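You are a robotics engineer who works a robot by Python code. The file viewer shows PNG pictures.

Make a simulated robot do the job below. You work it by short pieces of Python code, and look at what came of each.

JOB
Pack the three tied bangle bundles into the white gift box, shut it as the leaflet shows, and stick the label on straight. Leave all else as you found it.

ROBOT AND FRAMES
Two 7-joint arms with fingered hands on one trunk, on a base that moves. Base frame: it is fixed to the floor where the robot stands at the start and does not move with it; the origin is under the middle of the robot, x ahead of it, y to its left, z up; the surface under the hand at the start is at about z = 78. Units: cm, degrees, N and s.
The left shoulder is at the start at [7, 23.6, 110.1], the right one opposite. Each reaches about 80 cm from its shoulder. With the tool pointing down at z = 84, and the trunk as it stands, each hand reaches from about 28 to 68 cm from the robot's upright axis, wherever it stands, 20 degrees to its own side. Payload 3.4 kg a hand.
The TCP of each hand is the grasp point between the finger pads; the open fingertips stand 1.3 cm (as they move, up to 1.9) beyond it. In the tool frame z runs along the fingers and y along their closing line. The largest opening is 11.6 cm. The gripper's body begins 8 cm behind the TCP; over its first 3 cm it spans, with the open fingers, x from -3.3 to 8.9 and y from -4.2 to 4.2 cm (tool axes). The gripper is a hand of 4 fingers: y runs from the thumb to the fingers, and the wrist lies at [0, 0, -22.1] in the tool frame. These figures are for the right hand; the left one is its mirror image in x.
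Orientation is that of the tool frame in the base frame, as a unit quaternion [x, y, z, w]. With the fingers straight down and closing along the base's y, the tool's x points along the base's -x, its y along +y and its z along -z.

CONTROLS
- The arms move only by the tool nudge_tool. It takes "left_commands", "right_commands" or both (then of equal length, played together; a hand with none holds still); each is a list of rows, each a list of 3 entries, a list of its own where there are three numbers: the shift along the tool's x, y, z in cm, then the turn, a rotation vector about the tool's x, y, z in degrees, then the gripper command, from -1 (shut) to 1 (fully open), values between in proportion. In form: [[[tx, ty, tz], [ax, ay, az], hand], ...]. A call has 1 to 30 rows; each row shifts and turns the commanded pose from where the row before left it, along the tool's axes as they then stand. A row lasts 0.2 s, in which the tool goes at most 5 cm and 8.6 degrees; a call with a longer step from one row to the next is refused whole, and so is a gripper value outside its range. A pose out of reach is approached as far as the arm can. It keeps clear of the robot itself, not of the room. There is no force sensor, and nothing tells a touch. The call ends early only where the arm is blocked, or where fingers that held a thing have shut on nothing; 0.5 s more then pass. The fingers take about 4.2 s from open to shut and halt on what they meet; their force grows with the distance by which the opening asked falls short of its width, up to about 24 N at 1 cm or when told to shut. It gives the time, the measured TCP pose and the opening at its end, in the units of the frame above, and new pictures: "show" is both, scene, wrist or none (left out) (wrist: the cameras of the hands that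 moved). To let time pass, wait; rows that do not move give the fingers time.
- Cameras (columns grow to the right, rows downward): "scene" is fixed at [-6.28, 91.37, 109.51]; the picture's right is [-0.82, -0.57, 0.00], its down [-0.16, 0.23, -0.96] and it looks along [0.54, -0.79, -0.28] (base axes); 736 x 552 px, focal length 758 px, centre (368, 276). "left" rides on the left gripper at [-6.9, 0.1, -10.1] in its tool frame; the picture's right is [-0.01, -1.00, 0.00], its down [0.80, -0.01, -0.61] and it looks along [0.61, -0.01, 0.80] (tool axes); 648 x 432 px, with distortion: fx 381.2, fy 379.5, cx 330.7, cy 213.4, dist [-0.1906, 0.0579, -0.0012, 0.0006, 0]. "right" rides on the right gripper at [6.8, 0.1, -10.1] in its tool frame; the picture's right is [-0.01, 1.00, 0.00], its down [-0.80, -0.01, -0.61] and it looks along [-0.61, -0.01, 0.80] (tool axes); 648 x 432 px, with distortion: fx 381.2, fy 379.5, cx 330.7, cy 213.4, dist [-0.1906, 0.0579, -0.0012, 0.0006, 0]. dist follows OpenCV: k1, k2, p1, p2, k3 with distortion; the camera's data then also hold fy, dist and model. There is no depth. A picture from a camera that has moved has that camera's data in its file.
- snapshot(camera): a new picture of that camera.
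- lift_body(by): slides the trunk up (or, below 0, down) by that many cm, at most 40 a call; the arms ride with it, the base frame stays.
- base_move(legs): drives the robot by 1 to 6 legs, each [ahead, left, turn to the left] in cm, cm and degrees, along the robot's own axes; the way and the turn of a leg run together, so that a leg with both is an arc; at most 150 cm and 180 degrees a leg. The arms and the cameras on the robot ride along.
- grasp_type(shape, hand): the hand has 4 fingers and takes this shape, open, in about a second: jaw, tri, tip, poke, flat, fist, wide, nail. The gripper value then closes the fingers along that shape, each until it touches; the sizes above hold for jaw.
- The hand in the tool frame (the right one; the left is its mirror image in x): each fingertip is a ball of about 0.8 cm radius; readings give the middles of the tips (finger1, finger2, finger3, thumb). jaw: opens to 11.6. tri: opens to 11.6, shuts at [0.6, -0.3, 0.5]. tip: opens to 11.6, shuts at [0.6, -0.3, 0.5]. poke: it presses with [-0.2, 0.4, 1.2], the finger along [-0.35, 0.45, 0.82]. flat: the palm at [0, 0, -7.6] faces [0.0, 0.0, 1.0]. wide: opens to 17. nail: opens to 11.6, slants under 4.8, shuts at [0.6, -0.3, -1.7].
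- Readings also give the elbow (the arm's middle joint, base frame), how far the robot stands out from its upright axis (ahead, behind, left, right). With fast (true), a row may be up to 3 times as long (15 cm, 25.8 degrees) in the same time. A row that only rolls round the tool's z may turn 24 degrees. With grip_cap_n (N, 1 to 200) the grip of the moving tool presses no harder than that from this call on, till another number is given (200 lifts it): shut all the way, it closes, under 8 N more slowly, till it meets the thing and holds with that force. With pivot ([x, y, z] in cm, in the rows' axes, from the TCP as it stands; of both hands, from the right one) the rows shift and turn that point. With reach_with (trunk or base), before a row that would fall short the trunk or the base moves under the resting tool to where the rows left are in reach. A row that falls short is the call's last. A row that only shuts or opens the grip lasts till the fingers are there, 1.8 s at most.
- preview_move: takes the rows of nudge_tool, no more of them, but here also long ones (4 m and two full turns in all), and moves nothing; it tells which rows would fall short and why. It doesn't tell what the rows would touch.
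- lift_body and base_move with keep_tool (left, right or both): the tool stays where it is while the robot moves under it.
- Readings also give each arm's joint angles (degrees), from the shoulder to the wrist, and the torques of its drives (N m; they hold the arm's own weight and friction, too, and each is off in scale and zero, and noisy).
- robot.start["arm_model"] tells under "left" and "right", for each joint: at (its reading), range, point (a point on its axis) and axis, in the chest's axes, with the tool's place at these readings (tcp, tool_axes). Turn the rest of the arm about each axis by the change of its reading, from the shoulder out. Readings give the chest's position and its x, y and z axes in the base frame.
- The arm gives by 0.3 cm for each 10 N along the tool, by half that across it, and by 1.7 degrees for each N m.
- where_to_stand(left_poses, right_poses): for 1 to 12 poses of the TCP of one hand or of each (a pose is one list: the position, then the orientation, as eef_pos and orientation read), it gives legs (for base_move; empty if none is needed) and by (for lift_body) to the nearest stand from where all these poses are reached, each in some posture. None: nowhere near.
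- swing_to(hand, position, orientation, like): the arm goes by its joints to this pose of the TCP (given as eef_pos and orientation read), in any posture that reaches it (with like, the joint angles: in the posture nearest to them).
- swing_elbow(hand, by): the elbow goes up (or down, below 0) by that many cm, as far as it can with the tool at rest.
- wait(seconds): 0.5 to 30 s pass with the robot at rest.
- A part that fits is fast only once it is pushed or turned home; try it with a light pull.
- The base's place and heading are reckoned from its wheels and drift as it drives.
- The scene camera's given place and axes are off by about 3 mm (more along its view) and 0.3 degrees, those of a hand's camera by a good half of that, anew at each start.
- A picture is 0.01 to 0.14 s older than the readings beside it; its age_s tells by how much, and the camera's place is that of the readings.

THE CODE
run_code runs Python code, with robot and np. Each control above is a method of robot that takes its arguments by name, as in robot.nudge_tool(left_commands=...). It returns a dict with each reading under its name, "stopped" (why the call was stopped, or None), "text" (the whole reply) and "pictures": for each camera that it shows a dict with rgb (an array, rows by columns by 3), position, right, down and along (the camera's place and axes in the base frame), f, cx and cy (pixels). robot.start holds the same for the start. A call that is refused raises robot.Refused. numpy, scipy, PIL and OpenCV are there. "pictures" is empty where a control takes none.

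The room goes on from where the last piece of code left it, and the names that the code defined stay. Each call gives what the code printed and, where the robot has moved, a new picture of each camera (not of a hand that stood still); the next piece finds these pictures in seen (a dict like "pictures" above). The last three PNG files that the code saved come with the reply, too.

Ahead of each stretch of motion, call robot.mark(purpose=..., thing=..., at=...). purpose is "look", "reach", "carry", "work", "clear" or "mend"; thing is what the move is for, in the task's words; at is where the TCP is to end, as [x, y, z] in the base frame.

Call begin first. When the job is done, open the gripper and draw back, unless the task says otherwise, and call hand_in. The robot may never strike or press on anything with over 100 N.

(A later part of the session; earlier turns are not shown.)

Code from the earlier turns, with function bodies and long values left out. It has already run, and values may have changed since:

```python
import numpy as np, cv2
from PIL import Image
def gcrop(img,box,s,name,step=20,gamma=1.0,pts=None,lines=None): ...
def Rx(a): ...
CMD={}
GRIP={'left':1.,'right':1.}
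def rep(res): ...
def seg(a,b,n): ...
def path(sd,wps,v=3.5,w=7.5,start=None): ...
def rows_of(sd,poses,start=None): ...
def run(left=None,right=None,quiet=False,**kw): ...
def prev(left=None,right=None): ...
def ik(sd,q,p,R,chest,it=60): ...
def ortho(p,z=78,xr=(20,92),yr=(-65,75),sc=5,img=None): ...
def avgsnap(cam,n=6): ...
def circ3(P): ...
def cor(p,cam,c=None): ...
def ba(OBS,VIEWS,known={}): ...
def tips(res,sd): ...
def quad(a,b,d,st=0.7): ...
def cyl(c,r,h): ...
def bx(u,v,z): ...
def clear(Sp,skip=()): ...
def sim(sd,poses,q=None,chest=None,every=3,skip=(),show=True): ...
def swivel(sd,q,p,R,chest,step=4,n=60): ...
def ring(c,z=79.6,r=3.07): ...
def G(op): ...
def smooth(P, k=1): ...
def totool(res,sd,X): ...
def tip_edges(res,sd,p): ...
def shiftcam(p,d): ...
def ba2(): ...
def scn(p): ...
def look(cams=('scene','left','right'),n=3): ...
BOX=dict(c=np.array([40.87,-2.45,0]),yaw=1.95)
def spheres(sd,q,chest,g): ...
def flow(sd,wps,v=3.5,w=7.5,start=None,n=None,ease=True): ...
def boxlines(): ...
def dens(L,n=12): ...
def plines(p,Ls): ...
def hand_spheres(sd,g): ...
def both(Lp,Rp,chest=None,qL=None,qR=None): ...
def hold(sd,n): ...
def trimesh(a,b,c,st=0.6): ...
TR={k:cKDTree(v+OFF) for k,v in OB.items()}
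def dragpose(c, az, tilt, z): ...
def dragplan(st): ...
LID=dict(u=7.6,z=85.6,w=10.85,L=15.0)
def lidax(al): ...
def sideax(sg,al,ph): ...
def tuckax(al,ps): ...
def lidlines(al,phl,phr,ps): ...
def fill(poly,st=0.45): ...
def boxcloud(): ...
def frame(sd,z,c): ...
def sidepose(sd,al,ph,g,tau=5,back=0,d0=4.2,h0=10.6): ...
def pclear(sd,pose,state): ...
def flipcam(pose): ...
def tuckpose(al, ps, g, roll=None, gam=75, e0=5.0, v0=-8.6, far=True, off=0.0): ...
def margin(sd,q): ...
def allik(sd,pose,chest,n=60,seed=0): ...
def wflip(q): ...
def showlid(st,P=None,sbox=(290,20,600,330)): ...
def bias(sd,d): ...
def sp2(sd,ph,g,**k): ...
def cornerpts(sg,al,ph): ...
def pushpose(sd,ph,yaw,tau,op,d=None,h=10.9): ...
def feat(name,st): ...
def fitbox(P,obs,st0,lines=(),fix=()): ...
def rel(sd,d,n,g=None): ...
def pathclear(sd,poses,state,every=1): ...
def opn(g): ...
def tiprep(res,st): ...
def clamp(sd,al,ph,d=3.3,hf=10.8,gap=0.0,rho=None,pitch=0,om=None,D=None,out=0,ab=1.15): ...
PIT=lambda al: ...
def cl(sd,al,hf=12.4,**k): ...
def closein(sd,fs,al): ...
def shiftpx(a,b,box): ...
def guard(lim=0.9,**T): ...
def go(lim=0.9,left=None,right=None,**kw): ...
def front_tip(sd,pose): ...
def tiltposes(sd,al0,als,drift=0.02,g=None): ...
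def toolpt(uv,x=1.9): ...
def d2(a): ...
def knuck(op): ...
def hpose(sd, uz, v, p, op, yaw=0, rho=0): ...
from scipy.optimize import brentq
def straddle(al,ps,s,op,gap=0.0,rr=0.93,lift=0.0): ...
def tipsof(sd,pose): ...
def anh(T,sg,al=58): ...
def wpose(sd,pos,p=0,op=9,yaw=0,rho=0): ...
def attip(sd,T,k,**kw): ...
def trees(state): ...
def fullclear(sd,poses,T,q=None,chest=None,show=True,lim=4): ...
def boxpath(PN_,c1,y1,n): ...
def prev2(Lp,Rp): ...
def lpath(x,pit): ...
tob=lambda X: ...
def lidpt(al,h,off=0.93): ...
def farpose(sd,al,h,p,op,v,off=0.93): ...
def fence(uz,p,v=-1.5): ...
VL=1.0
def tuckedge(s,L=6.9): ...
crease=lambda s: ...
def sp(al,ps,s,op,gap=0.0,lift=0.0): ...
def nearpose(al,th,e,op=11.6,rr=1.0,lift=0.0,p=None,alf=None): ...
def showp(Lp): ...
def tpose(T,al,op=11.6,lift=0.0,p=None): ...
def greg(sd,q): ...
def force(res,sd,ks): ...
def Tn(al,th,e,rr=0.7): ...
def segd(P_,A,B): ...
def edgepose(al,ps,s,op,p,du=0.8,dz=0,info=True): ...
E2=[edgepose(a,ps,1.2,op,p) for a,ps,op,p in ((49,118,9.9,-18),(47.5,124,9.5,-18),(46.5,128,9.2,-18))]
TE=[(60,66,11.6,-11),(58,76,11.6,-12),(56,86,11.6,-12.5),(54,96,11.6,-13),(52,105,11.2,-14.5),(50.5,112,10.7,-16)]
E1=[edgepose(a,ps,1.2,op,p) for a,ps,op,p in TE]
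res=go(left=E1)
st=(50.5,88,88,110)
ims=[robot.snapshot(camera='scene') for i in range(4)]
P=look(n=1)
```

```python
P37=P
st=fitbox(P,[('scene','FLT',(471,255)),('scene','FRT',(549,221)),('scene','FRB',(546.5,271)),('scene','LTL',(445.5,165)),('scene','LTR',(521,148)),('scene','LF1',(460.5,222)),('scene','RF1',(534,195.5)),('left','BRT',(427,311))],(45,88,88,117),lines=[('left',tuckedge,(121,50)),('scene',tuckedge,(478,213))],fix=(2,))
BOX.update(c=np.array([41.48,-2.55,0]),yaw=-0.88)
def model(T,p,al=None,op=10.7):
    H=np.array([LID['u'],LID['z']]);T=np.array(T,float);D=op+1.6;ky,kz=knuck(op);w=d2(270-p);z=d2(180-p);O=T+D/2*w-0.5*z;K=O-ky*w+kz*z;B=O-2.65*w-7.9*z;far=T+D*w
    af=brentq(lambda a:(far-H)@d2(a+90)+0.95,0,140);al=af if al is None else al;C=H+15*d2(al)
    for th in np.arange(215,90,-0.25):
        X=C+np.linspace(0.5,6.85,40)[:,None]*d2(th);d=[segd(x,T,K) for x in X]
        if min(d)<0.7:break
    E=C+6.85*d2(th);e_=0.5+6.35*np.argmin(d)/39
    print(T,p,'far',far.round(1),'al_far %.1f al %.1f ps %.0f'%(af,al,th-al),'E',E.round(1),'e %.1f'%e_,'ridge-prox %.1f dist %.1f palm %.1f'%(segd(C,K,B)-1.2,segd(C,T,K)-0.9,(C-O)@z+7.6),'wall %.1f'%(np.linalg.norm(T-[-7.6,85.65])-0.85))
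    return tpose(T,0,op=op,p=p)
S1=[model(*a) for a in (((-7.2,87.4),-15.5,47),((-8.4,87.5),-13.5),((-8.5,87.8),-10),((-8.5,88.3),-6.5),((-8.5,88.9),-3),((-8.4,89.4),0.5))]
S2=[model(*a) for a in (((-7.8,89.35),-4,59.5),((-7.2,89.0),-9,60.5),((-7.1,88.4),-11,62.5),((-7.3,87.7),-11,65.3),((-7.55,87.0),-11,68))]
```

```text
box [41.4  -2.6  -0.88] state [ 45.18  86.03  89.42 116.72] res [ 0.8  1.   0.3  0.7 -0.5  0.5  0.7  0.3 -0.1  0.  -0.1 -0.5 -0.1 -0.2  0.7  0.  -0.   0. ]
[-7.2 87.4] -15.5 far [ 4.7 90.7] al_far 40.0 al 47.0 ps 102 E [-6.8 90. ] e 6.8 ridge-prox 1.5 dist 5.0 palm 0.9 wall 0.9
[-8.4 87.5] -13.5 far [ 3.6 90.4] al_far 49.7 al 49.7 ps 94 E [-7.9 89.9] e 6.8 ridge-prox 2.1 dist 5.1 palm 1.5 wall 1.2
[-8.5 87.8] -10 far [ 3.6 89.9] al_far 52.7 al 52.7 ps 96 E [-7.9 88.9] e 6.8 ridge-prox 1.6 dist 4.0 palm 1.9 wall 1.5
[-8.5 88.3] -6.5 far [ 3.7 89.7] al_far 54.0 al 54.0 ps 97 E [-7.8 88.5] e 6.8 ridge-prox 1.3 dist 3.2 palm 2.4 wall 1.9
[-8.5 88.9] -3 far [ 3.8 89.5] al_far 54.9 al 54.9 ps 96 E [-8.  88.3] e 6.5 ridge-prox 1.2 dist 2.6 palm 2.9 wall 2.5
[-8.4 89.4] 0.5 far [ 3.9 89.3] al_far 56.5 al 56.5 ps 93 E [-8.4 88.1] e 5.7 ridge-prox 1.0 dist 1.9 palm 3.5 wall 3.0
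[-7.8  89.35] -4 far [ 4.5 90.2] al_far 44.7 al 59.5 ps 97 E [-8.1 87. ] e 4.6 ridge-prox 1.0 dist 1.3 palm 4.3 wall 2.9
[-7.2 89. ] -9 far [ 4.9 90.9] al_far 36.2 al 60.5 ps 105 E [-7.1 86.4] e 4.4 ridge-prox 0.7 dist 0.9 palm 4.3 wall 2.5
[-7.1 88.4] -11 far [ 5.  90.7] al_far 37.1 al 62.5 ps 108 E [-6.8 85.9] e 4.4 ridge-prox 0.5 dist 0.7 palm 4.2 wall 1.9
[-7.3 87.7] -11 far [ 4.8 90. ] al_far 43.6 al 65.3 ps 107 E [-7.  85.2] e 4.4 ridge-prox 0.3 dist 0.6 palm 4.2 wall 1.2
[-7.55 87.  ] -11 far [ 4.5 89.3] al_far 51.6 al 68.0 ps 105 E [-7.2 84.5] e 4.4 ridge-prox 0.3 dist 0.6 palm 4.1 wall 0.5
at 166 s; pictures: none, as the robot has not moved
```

```python
S1=[model(*a) for a in (((-7.2,87.4),-15.5,47),((-8.3,87.5),-12.5),((-8.4,87.9),-8),((-8.45,88.5),-3.5),((-8.5,89.1),0.5),((-8.5,89.6),4))]
robot.mark(purpose='work',thing='front tuck flap of the white gift box',at=S1[-1][0].tolist())
res=go(left=S1)
print(force(res,'left',(0,1,2,3)),force(res,'right',(1,2)),res['left_fingertips'])
st=(59,88,88,92);print(tob(tips(res,'left')).round(2).tolist());P=showlid(st,sbox=(360,100,600,330))
```

```text
[-7.2 87.4] -15.5 far [ 4.7 90.7] al_far 40.0 al 47.0 ps 102 E [-6.8 90. ] e 6.8 ridge-prox 1.5 dist 5.0 palm 0.9 wall 0.9
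[-8.3 87.5] -12.5 far [ 3.7 90.2] al_far 50.3 al 50.3 ps 96 E [-7.8 89.6] e 6.8 ridge-prox 1.8 dist 4.8 palm 1.5 wall 1.1
[-8.4 87.9] -8 far [ 3.8 89.6] al_far 54.3 al 54.3 ps 98 E [-7.7 88.4] e 6.8 ridge-prox 1.2 dist 3.4 palm 2.1 wall 1.5
[-8.45 88.5 ] -3.5 far [ 3.8 89.3] al_far 57.3 al 57.3 ps 96 E [-8.1 87.7] e 6.2 ridge-prox 1.0 dist 2.2 palm 3.0 wall 2.1
[-8.5 89.1] 0.5 far [ 3.8 89. ] al_far 60.0 al 60.0 ps 91 E [-8.8 87.2] e 5.1 ridge-prox 1.0 dist 1.6 palm 4.0 wall 2.7
[-8.5 89.6] 4 far [ 3.8 88.7] al_far 62.7 al 62.7 ps 84 E [-9.5 86.8] e 3.9 ridge-prox 1.2 dist 1.2 palm 4.9 wall 3.2
guard left 8.9 ik 0.0
t 167.6 stopped None chest [15.96, 0.01, 137.23] base [15.78, 0.08, -0.1]
left [39.12, -1.48, 89.73] err [-0.05  0.03  0.06] [ 0.45 -0.44 -0.03] open 10.69 q [51.5, 14.2, -105.6, 104.6, -129.9, 78.6, 98.7] elbow [43.56, 27.7, 119.5]
right [51.76, -4.48, 84.03] err [-0.11 -0.02 -0.2 ] [ 0.36 -0.11 -0.09] open 11.56 q [45.0, 15.5, -86.4, 71.7, -117.1, 75.9, -30.8] elbow [42.29, -28.44, 118.09]
(array([ 0.3, -0.2, -2.7]), array([-0.7, -0.4, -0.1,  0.3, -0.2,  0.1, -0.2])) (array([ 0.2, -0.7, -1.6]), array([-0.1,  0.3, -0. ,  0.4, -0.1, -0. ,  0.1])) [[-1.9, 6.12, 0.4], [1.9, 6.17, 0.49], [1.87, -5.93, 0.47], [-1.73, -6.06, 0.53]]
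[[-8.51, 2.94, 89.73], [-8.57, -0.86, 89.61], [3.51, -0.83, 88.88], [3.64, 2.77, 88.84]]
at 168 s; pictures: scene, left, a.png, b.png, c.png
```

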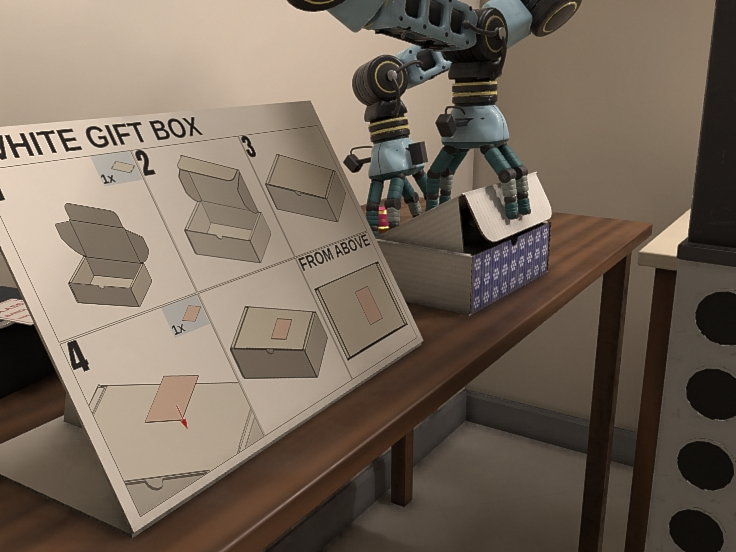

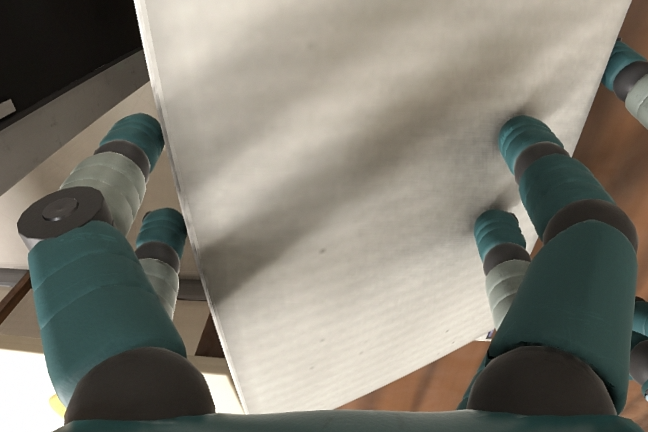

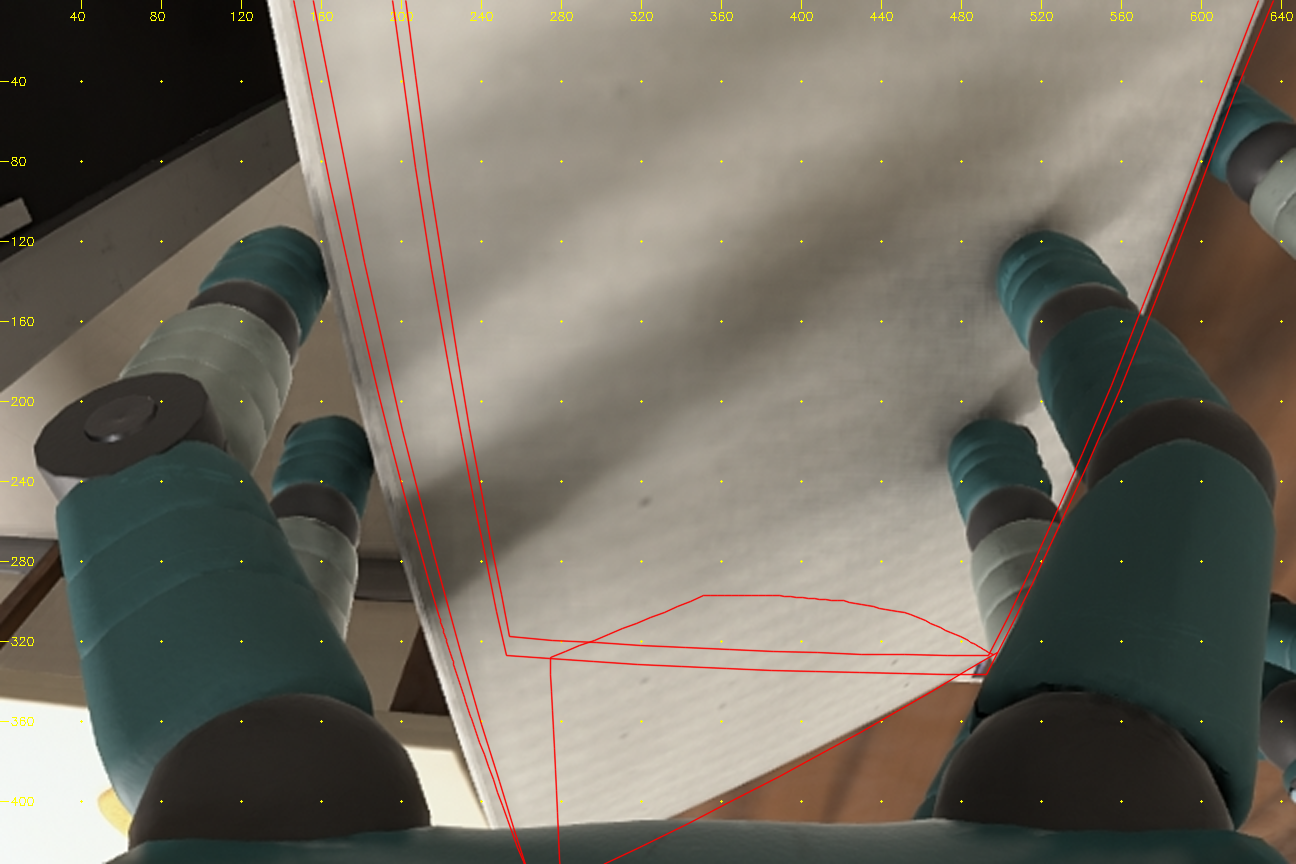

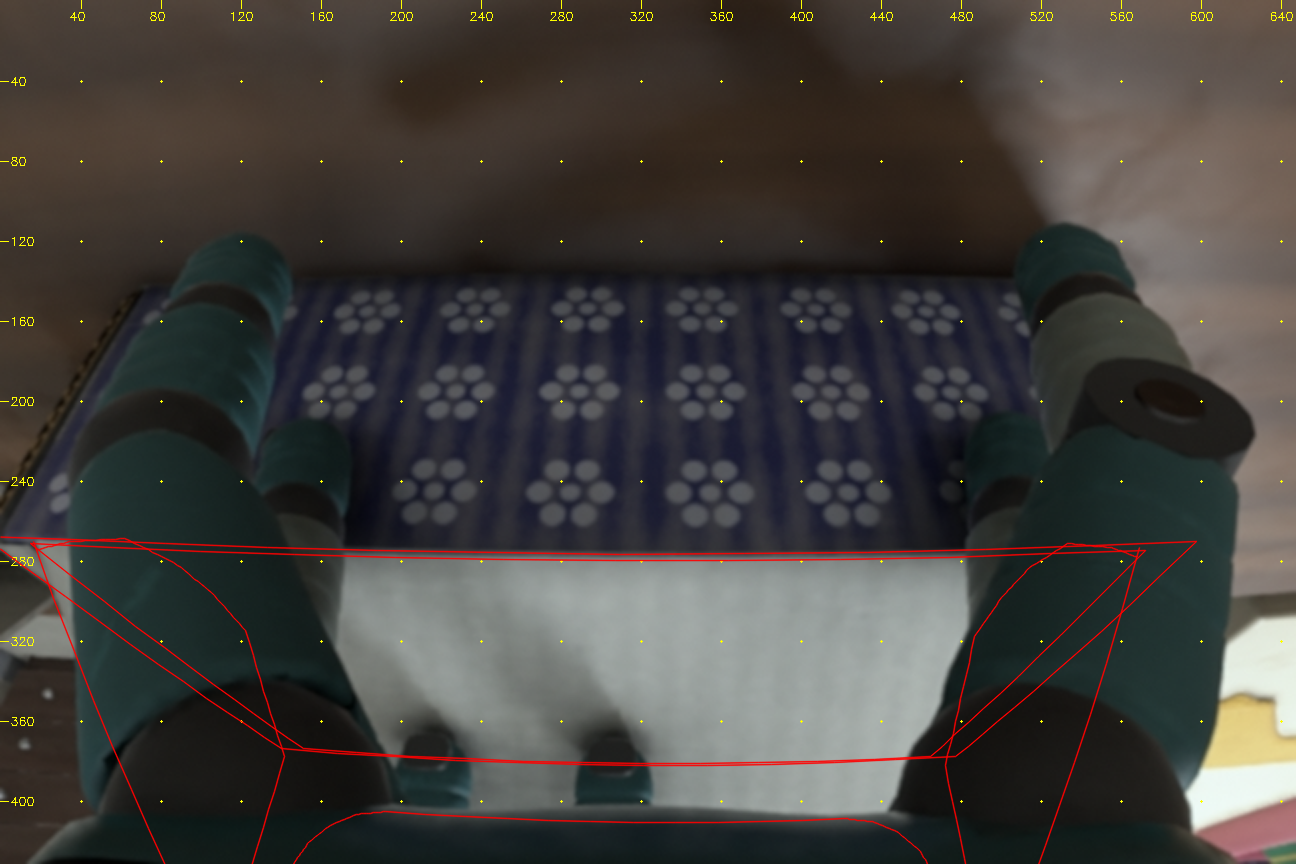

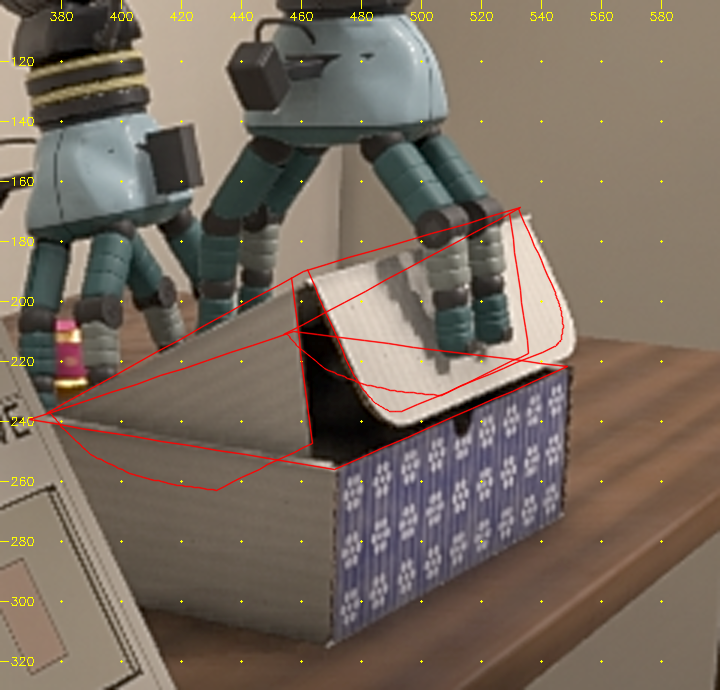

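```python
S2=[model(*a) for a in (((-7.85,89.55),-2,60),((-7.1,89.3),-8,60.3),((-6.85,88.8),-11,62),((-7.05,88.1),-12,64.8),((-7.35,87.3),-12,68),((-7.55,86.8),-12,70))]
robot.mark(purpose='work',thing='front tuck flap of the white gift box',at=S2[-1][0].tolist())
res=go(left=S2)
print(force(res,'left',(0,1)),force(res,'right',(1,2)),res['left_fingertips'])
st=(70,88,88,105);print(tob(tips(res,'left')).round(2).tolist());P=showlid(st,sbox=(360,100,600,330))
```

```text
[-7.85 89.55] -2 far [ 4.4 90. ] al_far 46.7 al 60.0 ps 95 E [-8.3 87. ] e 4.4 ridge-prox 1.0 dist 1.2 palm 4.5 wall 3.1
[-7.1 89.3] -8 far [ 5.1 91. ] al_far 34.7 al 60.3 ps 106 E [-7.1 86.5] e 4.1 ridge-prox 0.7 dist 0.8 palm 4.5 wall 2.8
[-6.85 88.8 ] -11 far [ 5.2 91.1] al_far 32.8 al 62.0 ps 111 E [-6.5 85.9] e 4.1 ridge-prox 0.4 dist 0.5 palm 4.5 wall 2.4
[-7.05 88.1 ] -12 far [ 5.  90.7] al_far 37.6 al 64.8 ps 110 E [-6.6 85.3] e 4.1 ridge-prox 0.3 dist 0.5 palm 4.4 wall 1.7
[-7.35 87.3 ] -12 far [ 4.7 89.9] al_far 45.9 al 68.0 ps 107 E [-6.9 84.5] e 4.1 ridge-prox 0.3 dist 0.4 palm 4.4 wall 0.8
[-7.55 86.8 ] -12 far [ 4.5 89.4] al_far 51.9 al 70.0 ps 105 E [-7.1 84. ] e 4.1 ridge-prox 0.3 dist 0.4 palm 4.4 wall 0.3
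guard left 8.9 ik 0.0
t 169.4 stopped None chest [15.96, 0.01, 137.24] base [15.79, 0.08, -0.1]
left [39.89, -1.38, 88.34] err [ 0.03  0.14 -0.23] [0.26 0.47 0.01] open 10.84 q [50.8, 11.6, -113.6, 107.4, -148.6, 81.4, 111.1] elbow [42.98, 26.47, 118.97]
right [51.8, -4.48, 84.03] err [-0.07 -0.02 -0.2 ] [ 0.46 -0.11 -0.21] open 11.55 q [45.0, 15.5, -86.3, 71.6, -117.1, 75.8, -30.8] elbow [42.29, -28.44, 118.09]
(array([ 1.8, -1.4, -2.1]), array([-0.2,  0.1,  0.2, -0.1,  0. , -0. , -0.1])) (array([-1.4, -0.5, -1.3]), array([-0.1,  0.3, -0. ,  0.3, -0. , -0. ,  0.2])) [[-1.86, 6.08, 0.47], [1.87, 6.07, 0.54], [1.91, -6.28, 0.48], [-1.95, -6.16, 0.5]]
[[-7.47, 3.01, 86.67], [-7.45, -0.72, 86.59], [4.64, -0.77, 89.12], [4.53, 3.09, 89.09]]
at 169 s; pictures: scene, left, a.png, b.png, c.png
```

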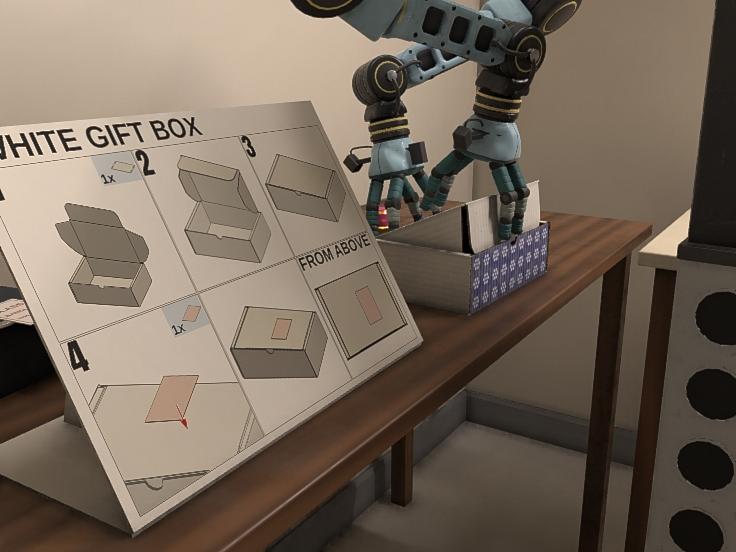

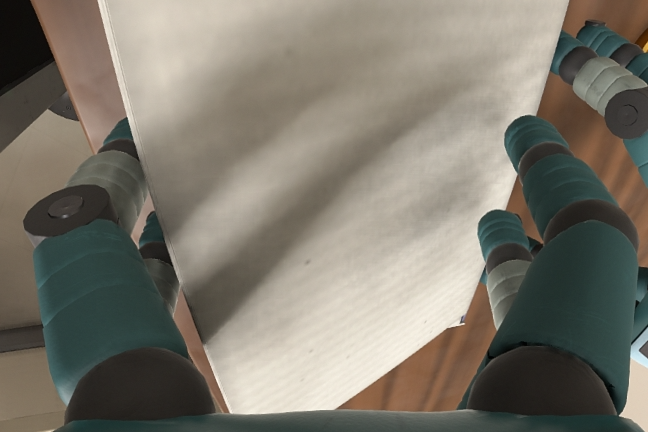

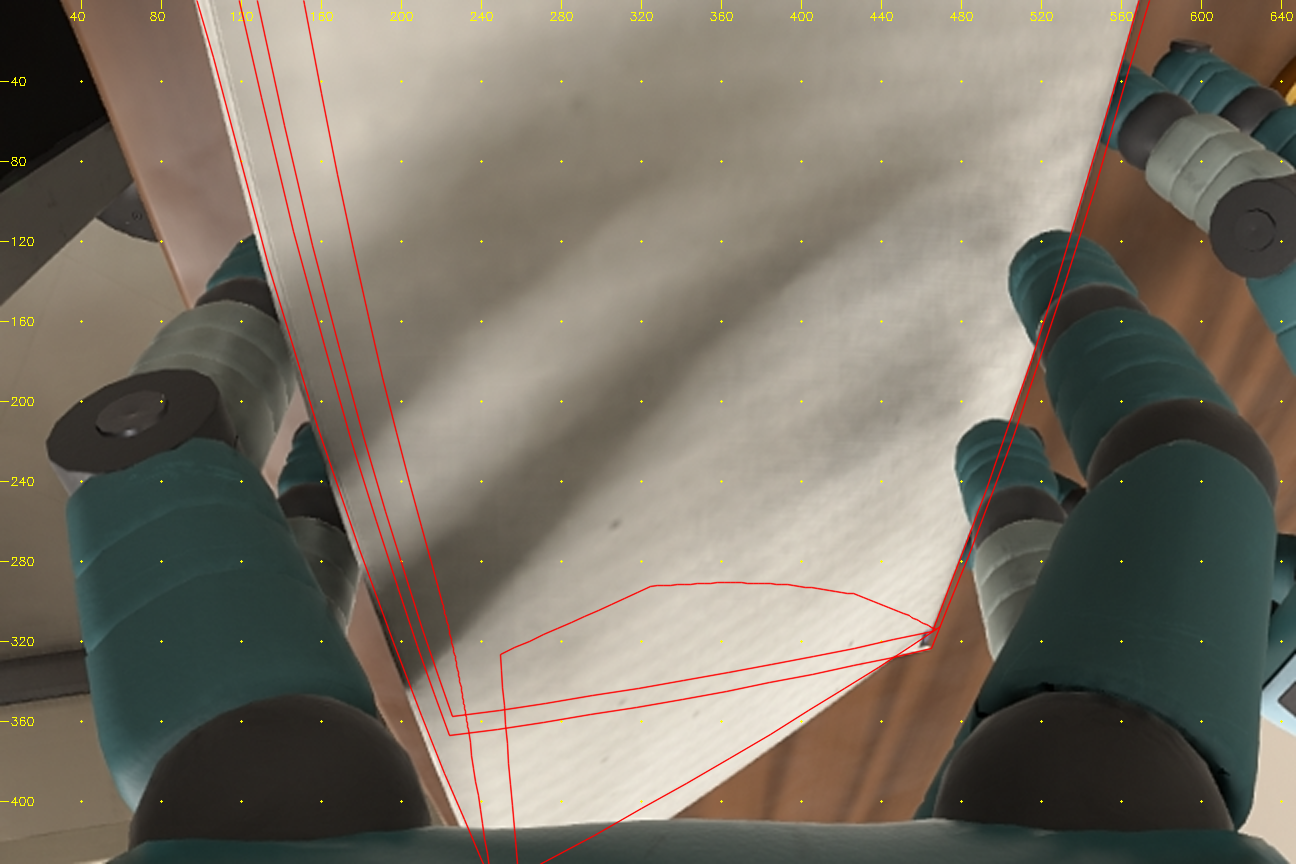

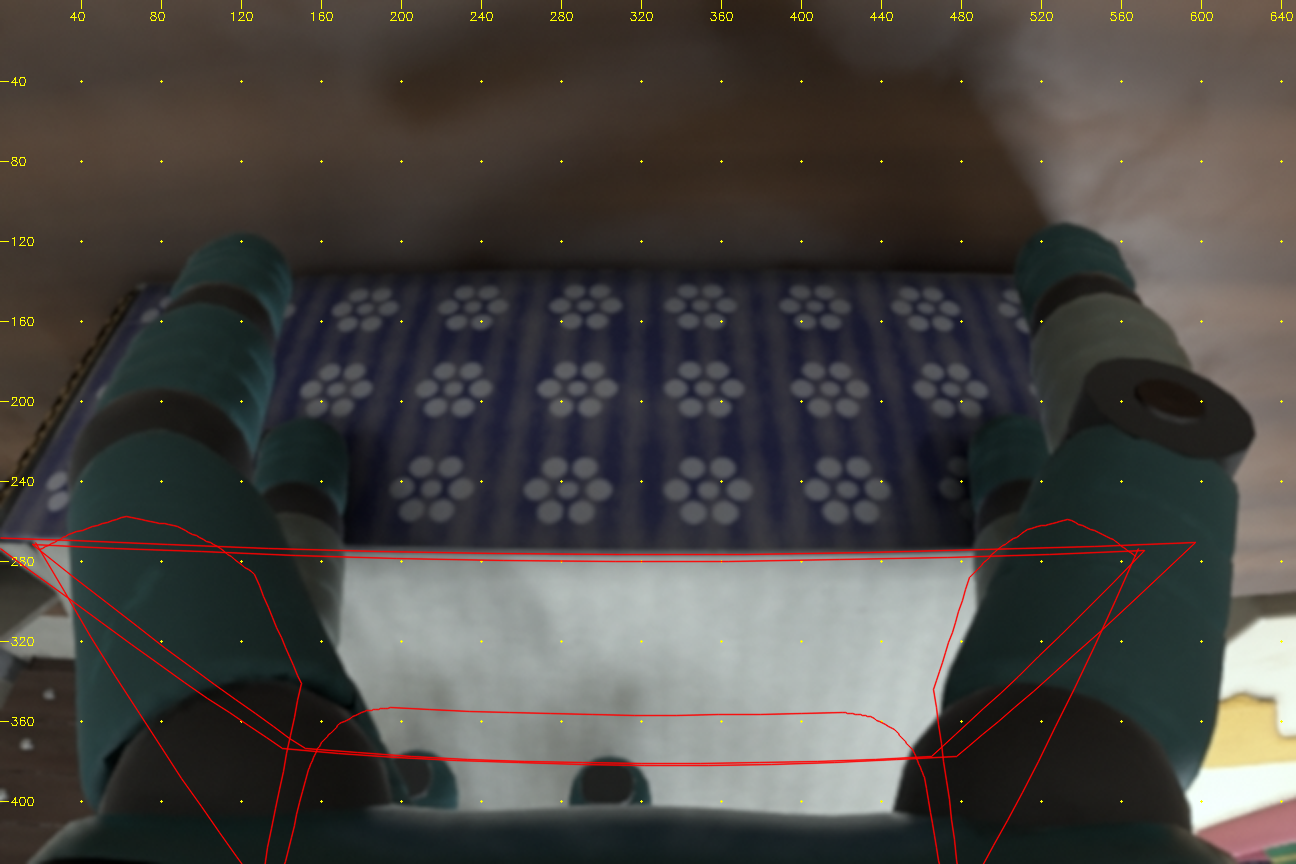

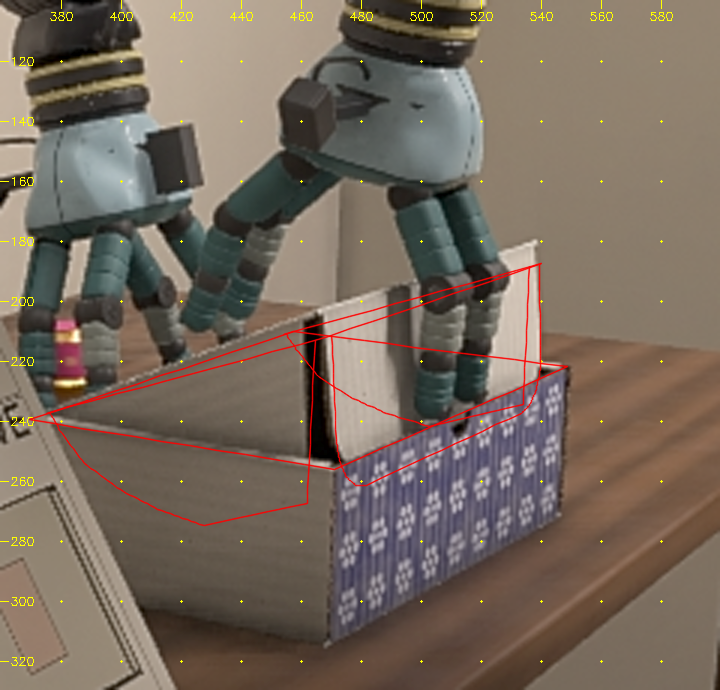

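```python
P38=P
st=fitbox(P,[('scene','FLT',(471,255)),('scene','FRT',(548.5,221)),('scene','FRB',(546,270.5)),('scene','LTL',(467,203.5)),('scene','LTR',(538,180))],(66,88,88,108),fix=(1,2,4,5,6))
gcrop(P['scene']['rgb'],(455,195,555,275),11,'a.png',gamma=0.7)
```

```text
box [41.45 -2.55 -0.88] state [ 65.89  88.    88.   108.  ] res [ 0.2  1.   0.3  0.7 -0.5  1.  -0.6 -0.   0.2  0.2]
at 169 s; pictures: a.png
```

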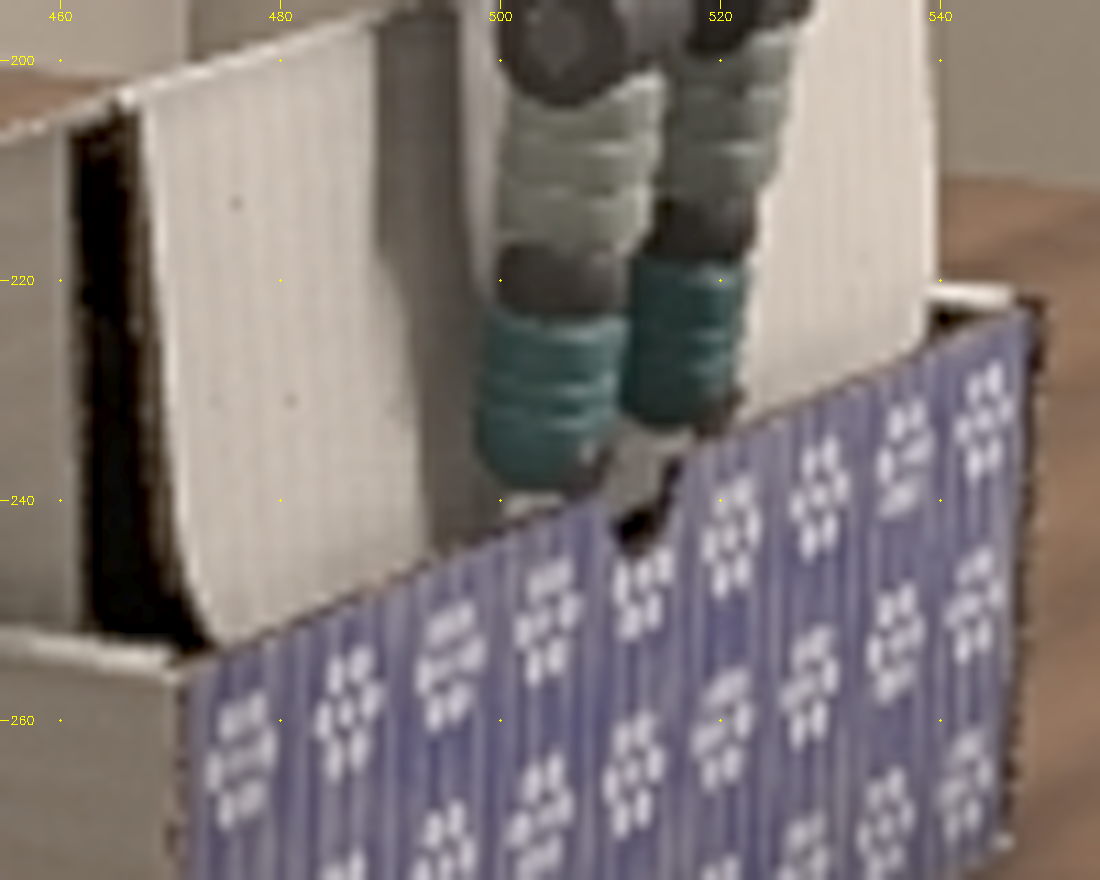

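```python
BOX.update(c=np.array([41.45,-2.55,0]),yaw=-0.88)
S3=[farpose('left',a,h,p,10.7,VL,off=o) for a,h,p,o in ((65.5,4.4,-8,1.05),(67.5,5.0,-8,1.0),(72,5.1,-8,1),(77,5.15,-8,1),(77,7.3,-7,1.8),(77,10.3,-6,1.8),(77,12.2,-5,1.2),(82,12.3,-4,1),(86.5,12.3,-3,0.95),(89,12.3,-3,0.85),(90,12.3,-3,0.65))]
showp(S3);assert prev2(S3,hold('right',1))
robot.mark(purpose='work',thing='lid of the white gift box',at=S3[-1][0].tolist())
res=go(left=S3)
print(force(res,'left',(2,3)),force(res,'right',(1,2)),res['left_fingertips'])
st=(90,88,88,90);print(tob(tips(res,'left')).round(2).tolist());P=look()
gcrop(P['scene']['rgb'],(360,170,600,330),5,'a.png',gamma=0.8)
```

```text
[39.3 -1.5 88.1] -8.0 [[-8.15, 86.77], [4.03, 88.48]] 10.7
[38.7 -1.5 88.2] -8.0 [[-8.82, 86.83], [3.36, 88.54]] 10.7
[38.4 -1.5 87.9] -8.0 [[-9.12, 86.52], [3.06, 88.23]] 10.7
[38.1 -1.5 87.5] -8.0 [[-9.37, 86.12], [2.81, 87.83]] 10.7
[36.2 -1.5 88.8] -7.0 [[-11.32, 87.6], [0.89, 89.1]] 10.7
[33.3 -1.4 89.6] -6.0 [[-14.26, 88.49], [-2.03, 89.77]] 10.7
[31.3 -1.4 89.6] -5.0 [[-16.27, 88.54], [-4.02, 89.61]] 10.7
[30.9 -1.4 88.5] -4.0 [[-16.71, 87.54], [-4.44, 88.4]] 10.7
[30.7 -1.4 87.6] -3.0 [[-16.9, 86.76], [-4.62, 87.4]] 10.7
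[30.6 -1.4 86.9] -3.0 [[-16.97, 86.12], [-4.68, 86.76]] 10.7
[30.6 -1.4 86.5] -3.0 [[-16.98, 85.71], [-4.7, 86.35]] 10.7
every row is in reach
guard left 7.8 ik 0.0
t 172.3 stopped None chest [15.93, 0.02, 137.27] base [15.78, 0.08, -0.1]
left [30.73, -1.4, 86.5] err [ 0.13 -0.02 -0.03] [ 0.42 -0.49 -0.  ] open 10.74 q [43.4, 9.6, -117.4, 108.3, -149.0, 81.7, 115.8] elbow [40.58, 25.42, 116.27]
right [51.76, -4.47, 84.03] err [-0.11 -0.01 -0.2 ] [ 0.36  0.01 -0.09] open 11.55 q [45.0, 15.4, -86.4, 71.5, -117.1, 75.8, -31.0] elbow [42.29, -28.44, 118.09]
(array([-0.9, -0.5, -3.6]), array([-0.1,  0.5,  0.3,  0.1,  0.1,  0. , -0.3])) (array([ 0.6, -0.2, -1.6]), array([-0.2,  0.6,  0. ,  0.5, -0.1, -0. ,  0.1])) [[-1.89, 6.23, 0.57], [2.01, 6.2, 0.55], [1.9, -6.35, 0.54], [-1.76, -6.22, 0.33]]
[[-16.92, 2.88, 85.57], [-16.89, -1.02, 85.56], [-4.37, -0.91, 86.33], [-4.51, 2.74, 86.56]]
at 172 s; pictures: scene, left, a.png
```

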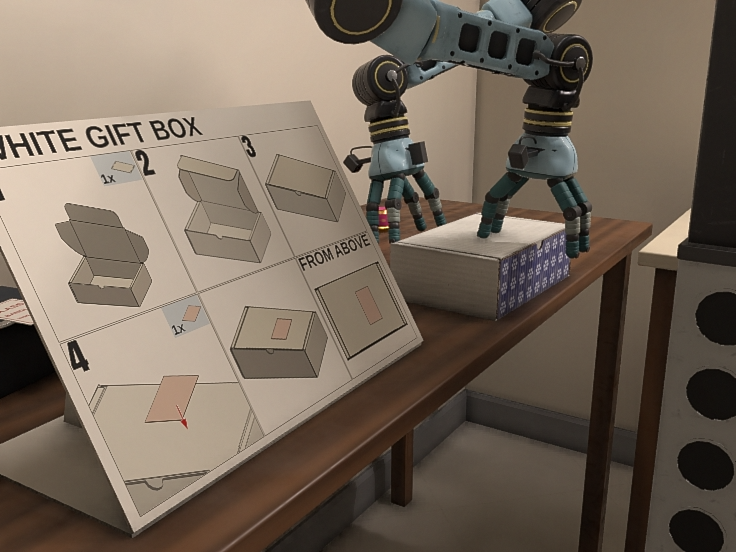

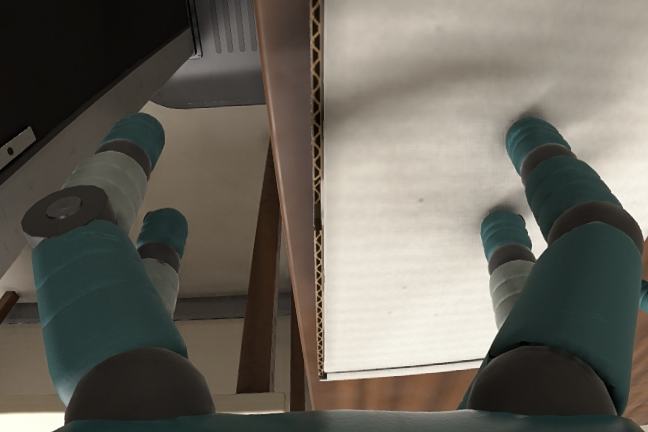

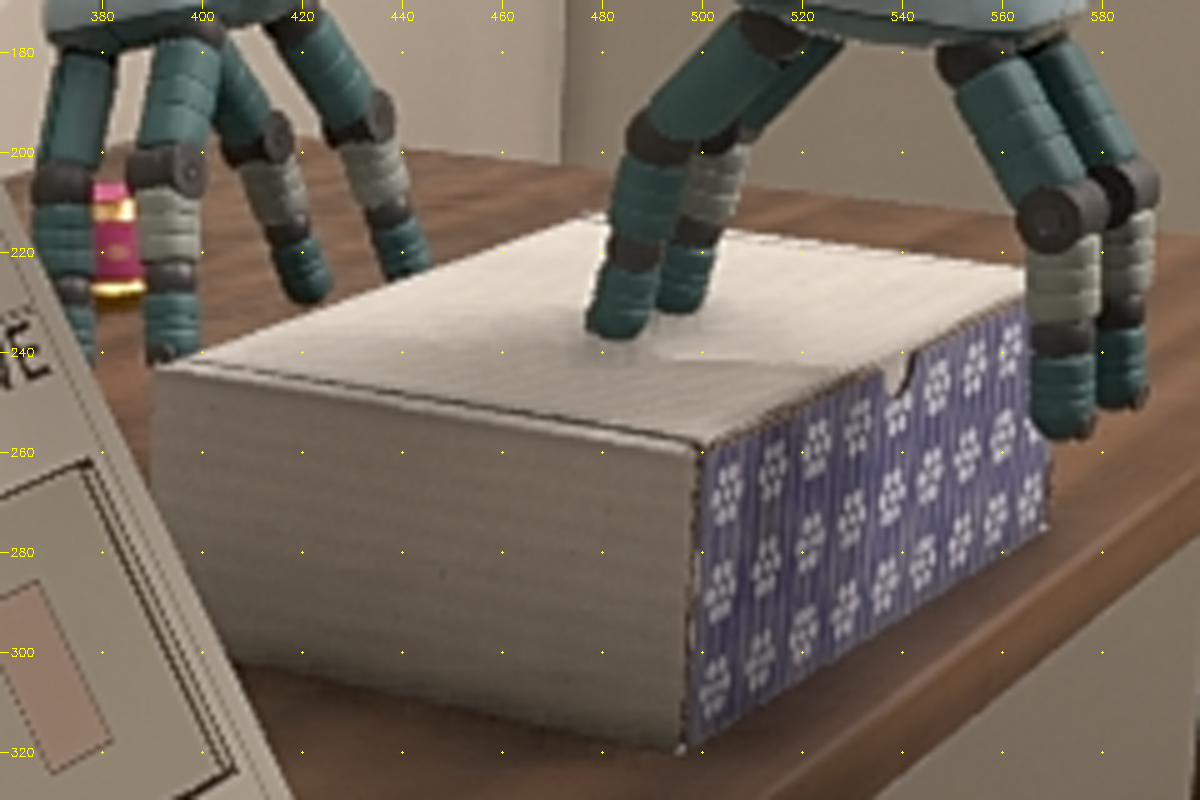

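```python
P39=P
st=fitbox(P,[('scene','FLT',(499,260)),('scene','BLT',(390.5,242.5)),('scene','FLB',(495.7,319.5)),('scene','FRB',(568.5,275.5)),('scene','BRT',(477,212)),('left','FRT',(319,380))],(90,88,88,90),fix=(3,4,5,6))
print(list(TR),{k:(v.data.min(0).round(),v.data.max(0).round()) for k,v in TR.items()})
gcrop(P['scene']['rgb'],(0,260,140,520),4,'a.png',gamma=0.6)
Image.fromarray(robot.start['pictures']['left']['rgb']).resize((1296,864)).save('b.png')
```

```text
box [37.73 -2.58 -1.26] state [90. 88. 88. 90.] res [-0.6  0.4  1.8  0.3 -0.1  1.   1.5 -0.   2.2  0.7  1.6 -0.9]
['leaflet', 'pots', 'holder', 'box', 'lid'] {'leaflet': (array([32., 21., 78.]), array([ 52.,  64., 105.])), 'pots': (array([ 63., -26.,  78.]), array([81., 75., 84.])), 'holder': (array([59., 47., 79.]), array([72., 60., 85.])), 'box': (array([ 33., -15.,  78.]), array([49., 10., 86.])), 'lid': (array([ 48., -20.,  86.]), array([ 49.,  15., 107.]))}
at 172 s; pictures: a.png, b.png
```

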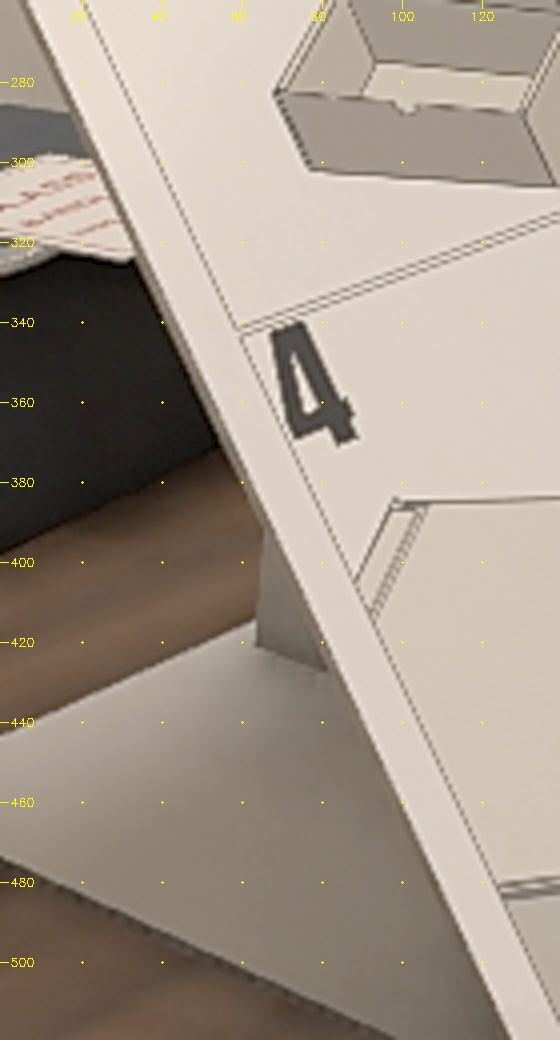

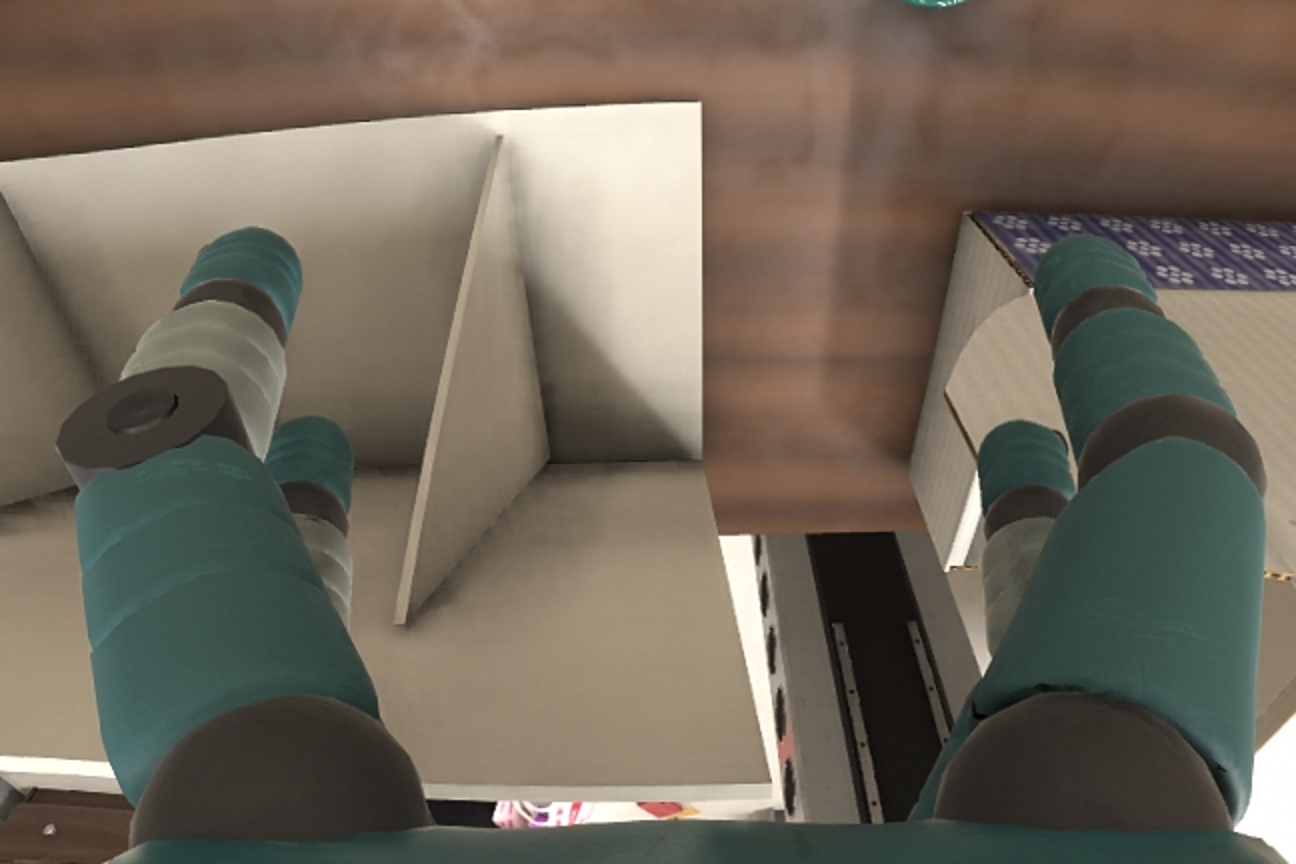

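```python
L0=CMD['left'][0];RL0=CMD['left'][1];g=GRIP['left']
Lp=[(L0+np.array(d),RL0,g) for d in ((0.4,0,-0.05),(1.3,0,-0.05),(2.3,0,-0.05),(3.0,0,-0.1),(3.1,0,-0.4),(3.1,0,-0.45))]
robot.mark(purpose='work',thing='lid of the white gift box',at=Lp[-1][0].tolist())
res=go(left=Lp)
print(force(res,'left',(2,3)),tips(res,'left').round(2).tolist());Pa=look(('scene',))
Lp=[(L0+np.array(d),RL0,g) for d in ((3.1,0,0.1),(3.1,0,0.7),(3.1,0,1.3))]
robot.mark(purpose='clear',thing='lid of the white gift box',at=Lp[-1][0].tolist())
res=go(left=Lp)
print(force(res,'left',(2,3)),tips(res,'left').round(2).tolist());P=look()
gcrop(Pa['scene']['rgb'],(360,170,600,330),5,'a.png',gamma=0.8);gcrop(P['scene']['rgb'],(360,170,600,330),5,'b.png',gamma=0.8)
```

```text
guard left 7.8 ik 0.0
t 174.1 stopped None chest [15.87, 0.06, 137.2] base [15.78, 0.08, -0.1]
left [33.36, -1.47, 86.37] err [-0.34 -0.09  0.29] [ 0.18 -1.05 -0.01] open 10.76 q [45.4, 10.9, -115.5, 106.3, -146.9, 79.2, 112.2] elbow [41.37, 26.55, 117.41]
right [51.82, -4.53, 84.25] err [-0.05 -0.07  0.02] [ 0.36 -0.11 -0.09] open 11.55 q [45.0, 15.3, -86.3, 71.2, -117.0, 75.8, -31.1] elbow [42.03, -28.15, 118.22]
(array([ 4.9, -0.2, -8.6]), array([-0.3, -0. ,  0.4, -0.2,  0.1,  0.1, -0.2])) [[27.22, 0.52, 85.37], [27.18, -3.38, 85.38], [39.46, -3.44, 86.34], [39.65, 0.28, 86.33]]
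guard left 8.1 ik 0.0
t 175.2 stopped None chest [16.07, -0.13, 137.27] base [15.79, 0.08, -0.1]
left [33.62, -1.35, 87.74] err [-0.08  0.03 -0.09] [ 0.34 -0.08  0.08] open 10.72 q [46.4, 11.5, -114.1, 108.8, -145.0, 81.1, 111.9] elbow [41.56, 26.34, 117.54]
right [51.88, -4.51, 84.26] err [ 0.01 -0.05  0.03] [ 0.36 -0.11 -0.09] open 11.55 q [45.0, 15.5, -86.4, 71.6, -117.1, 75.8, -30.9] elbow [42.18, -28.1, 118.11]
(array([0.8, 0.1, 1. ]), array([-1.1, -0.3, -0.2, -0. , -0.2,  0.1, -0.1])) [[27.46, 0.63, 86.85], [27.43, -3.27, 86.85], [39.82, -3.29, 87.64], [39.9, 0.41, 87.6]]
at 175 s; pictures: scene, left, a.png, b.png
```

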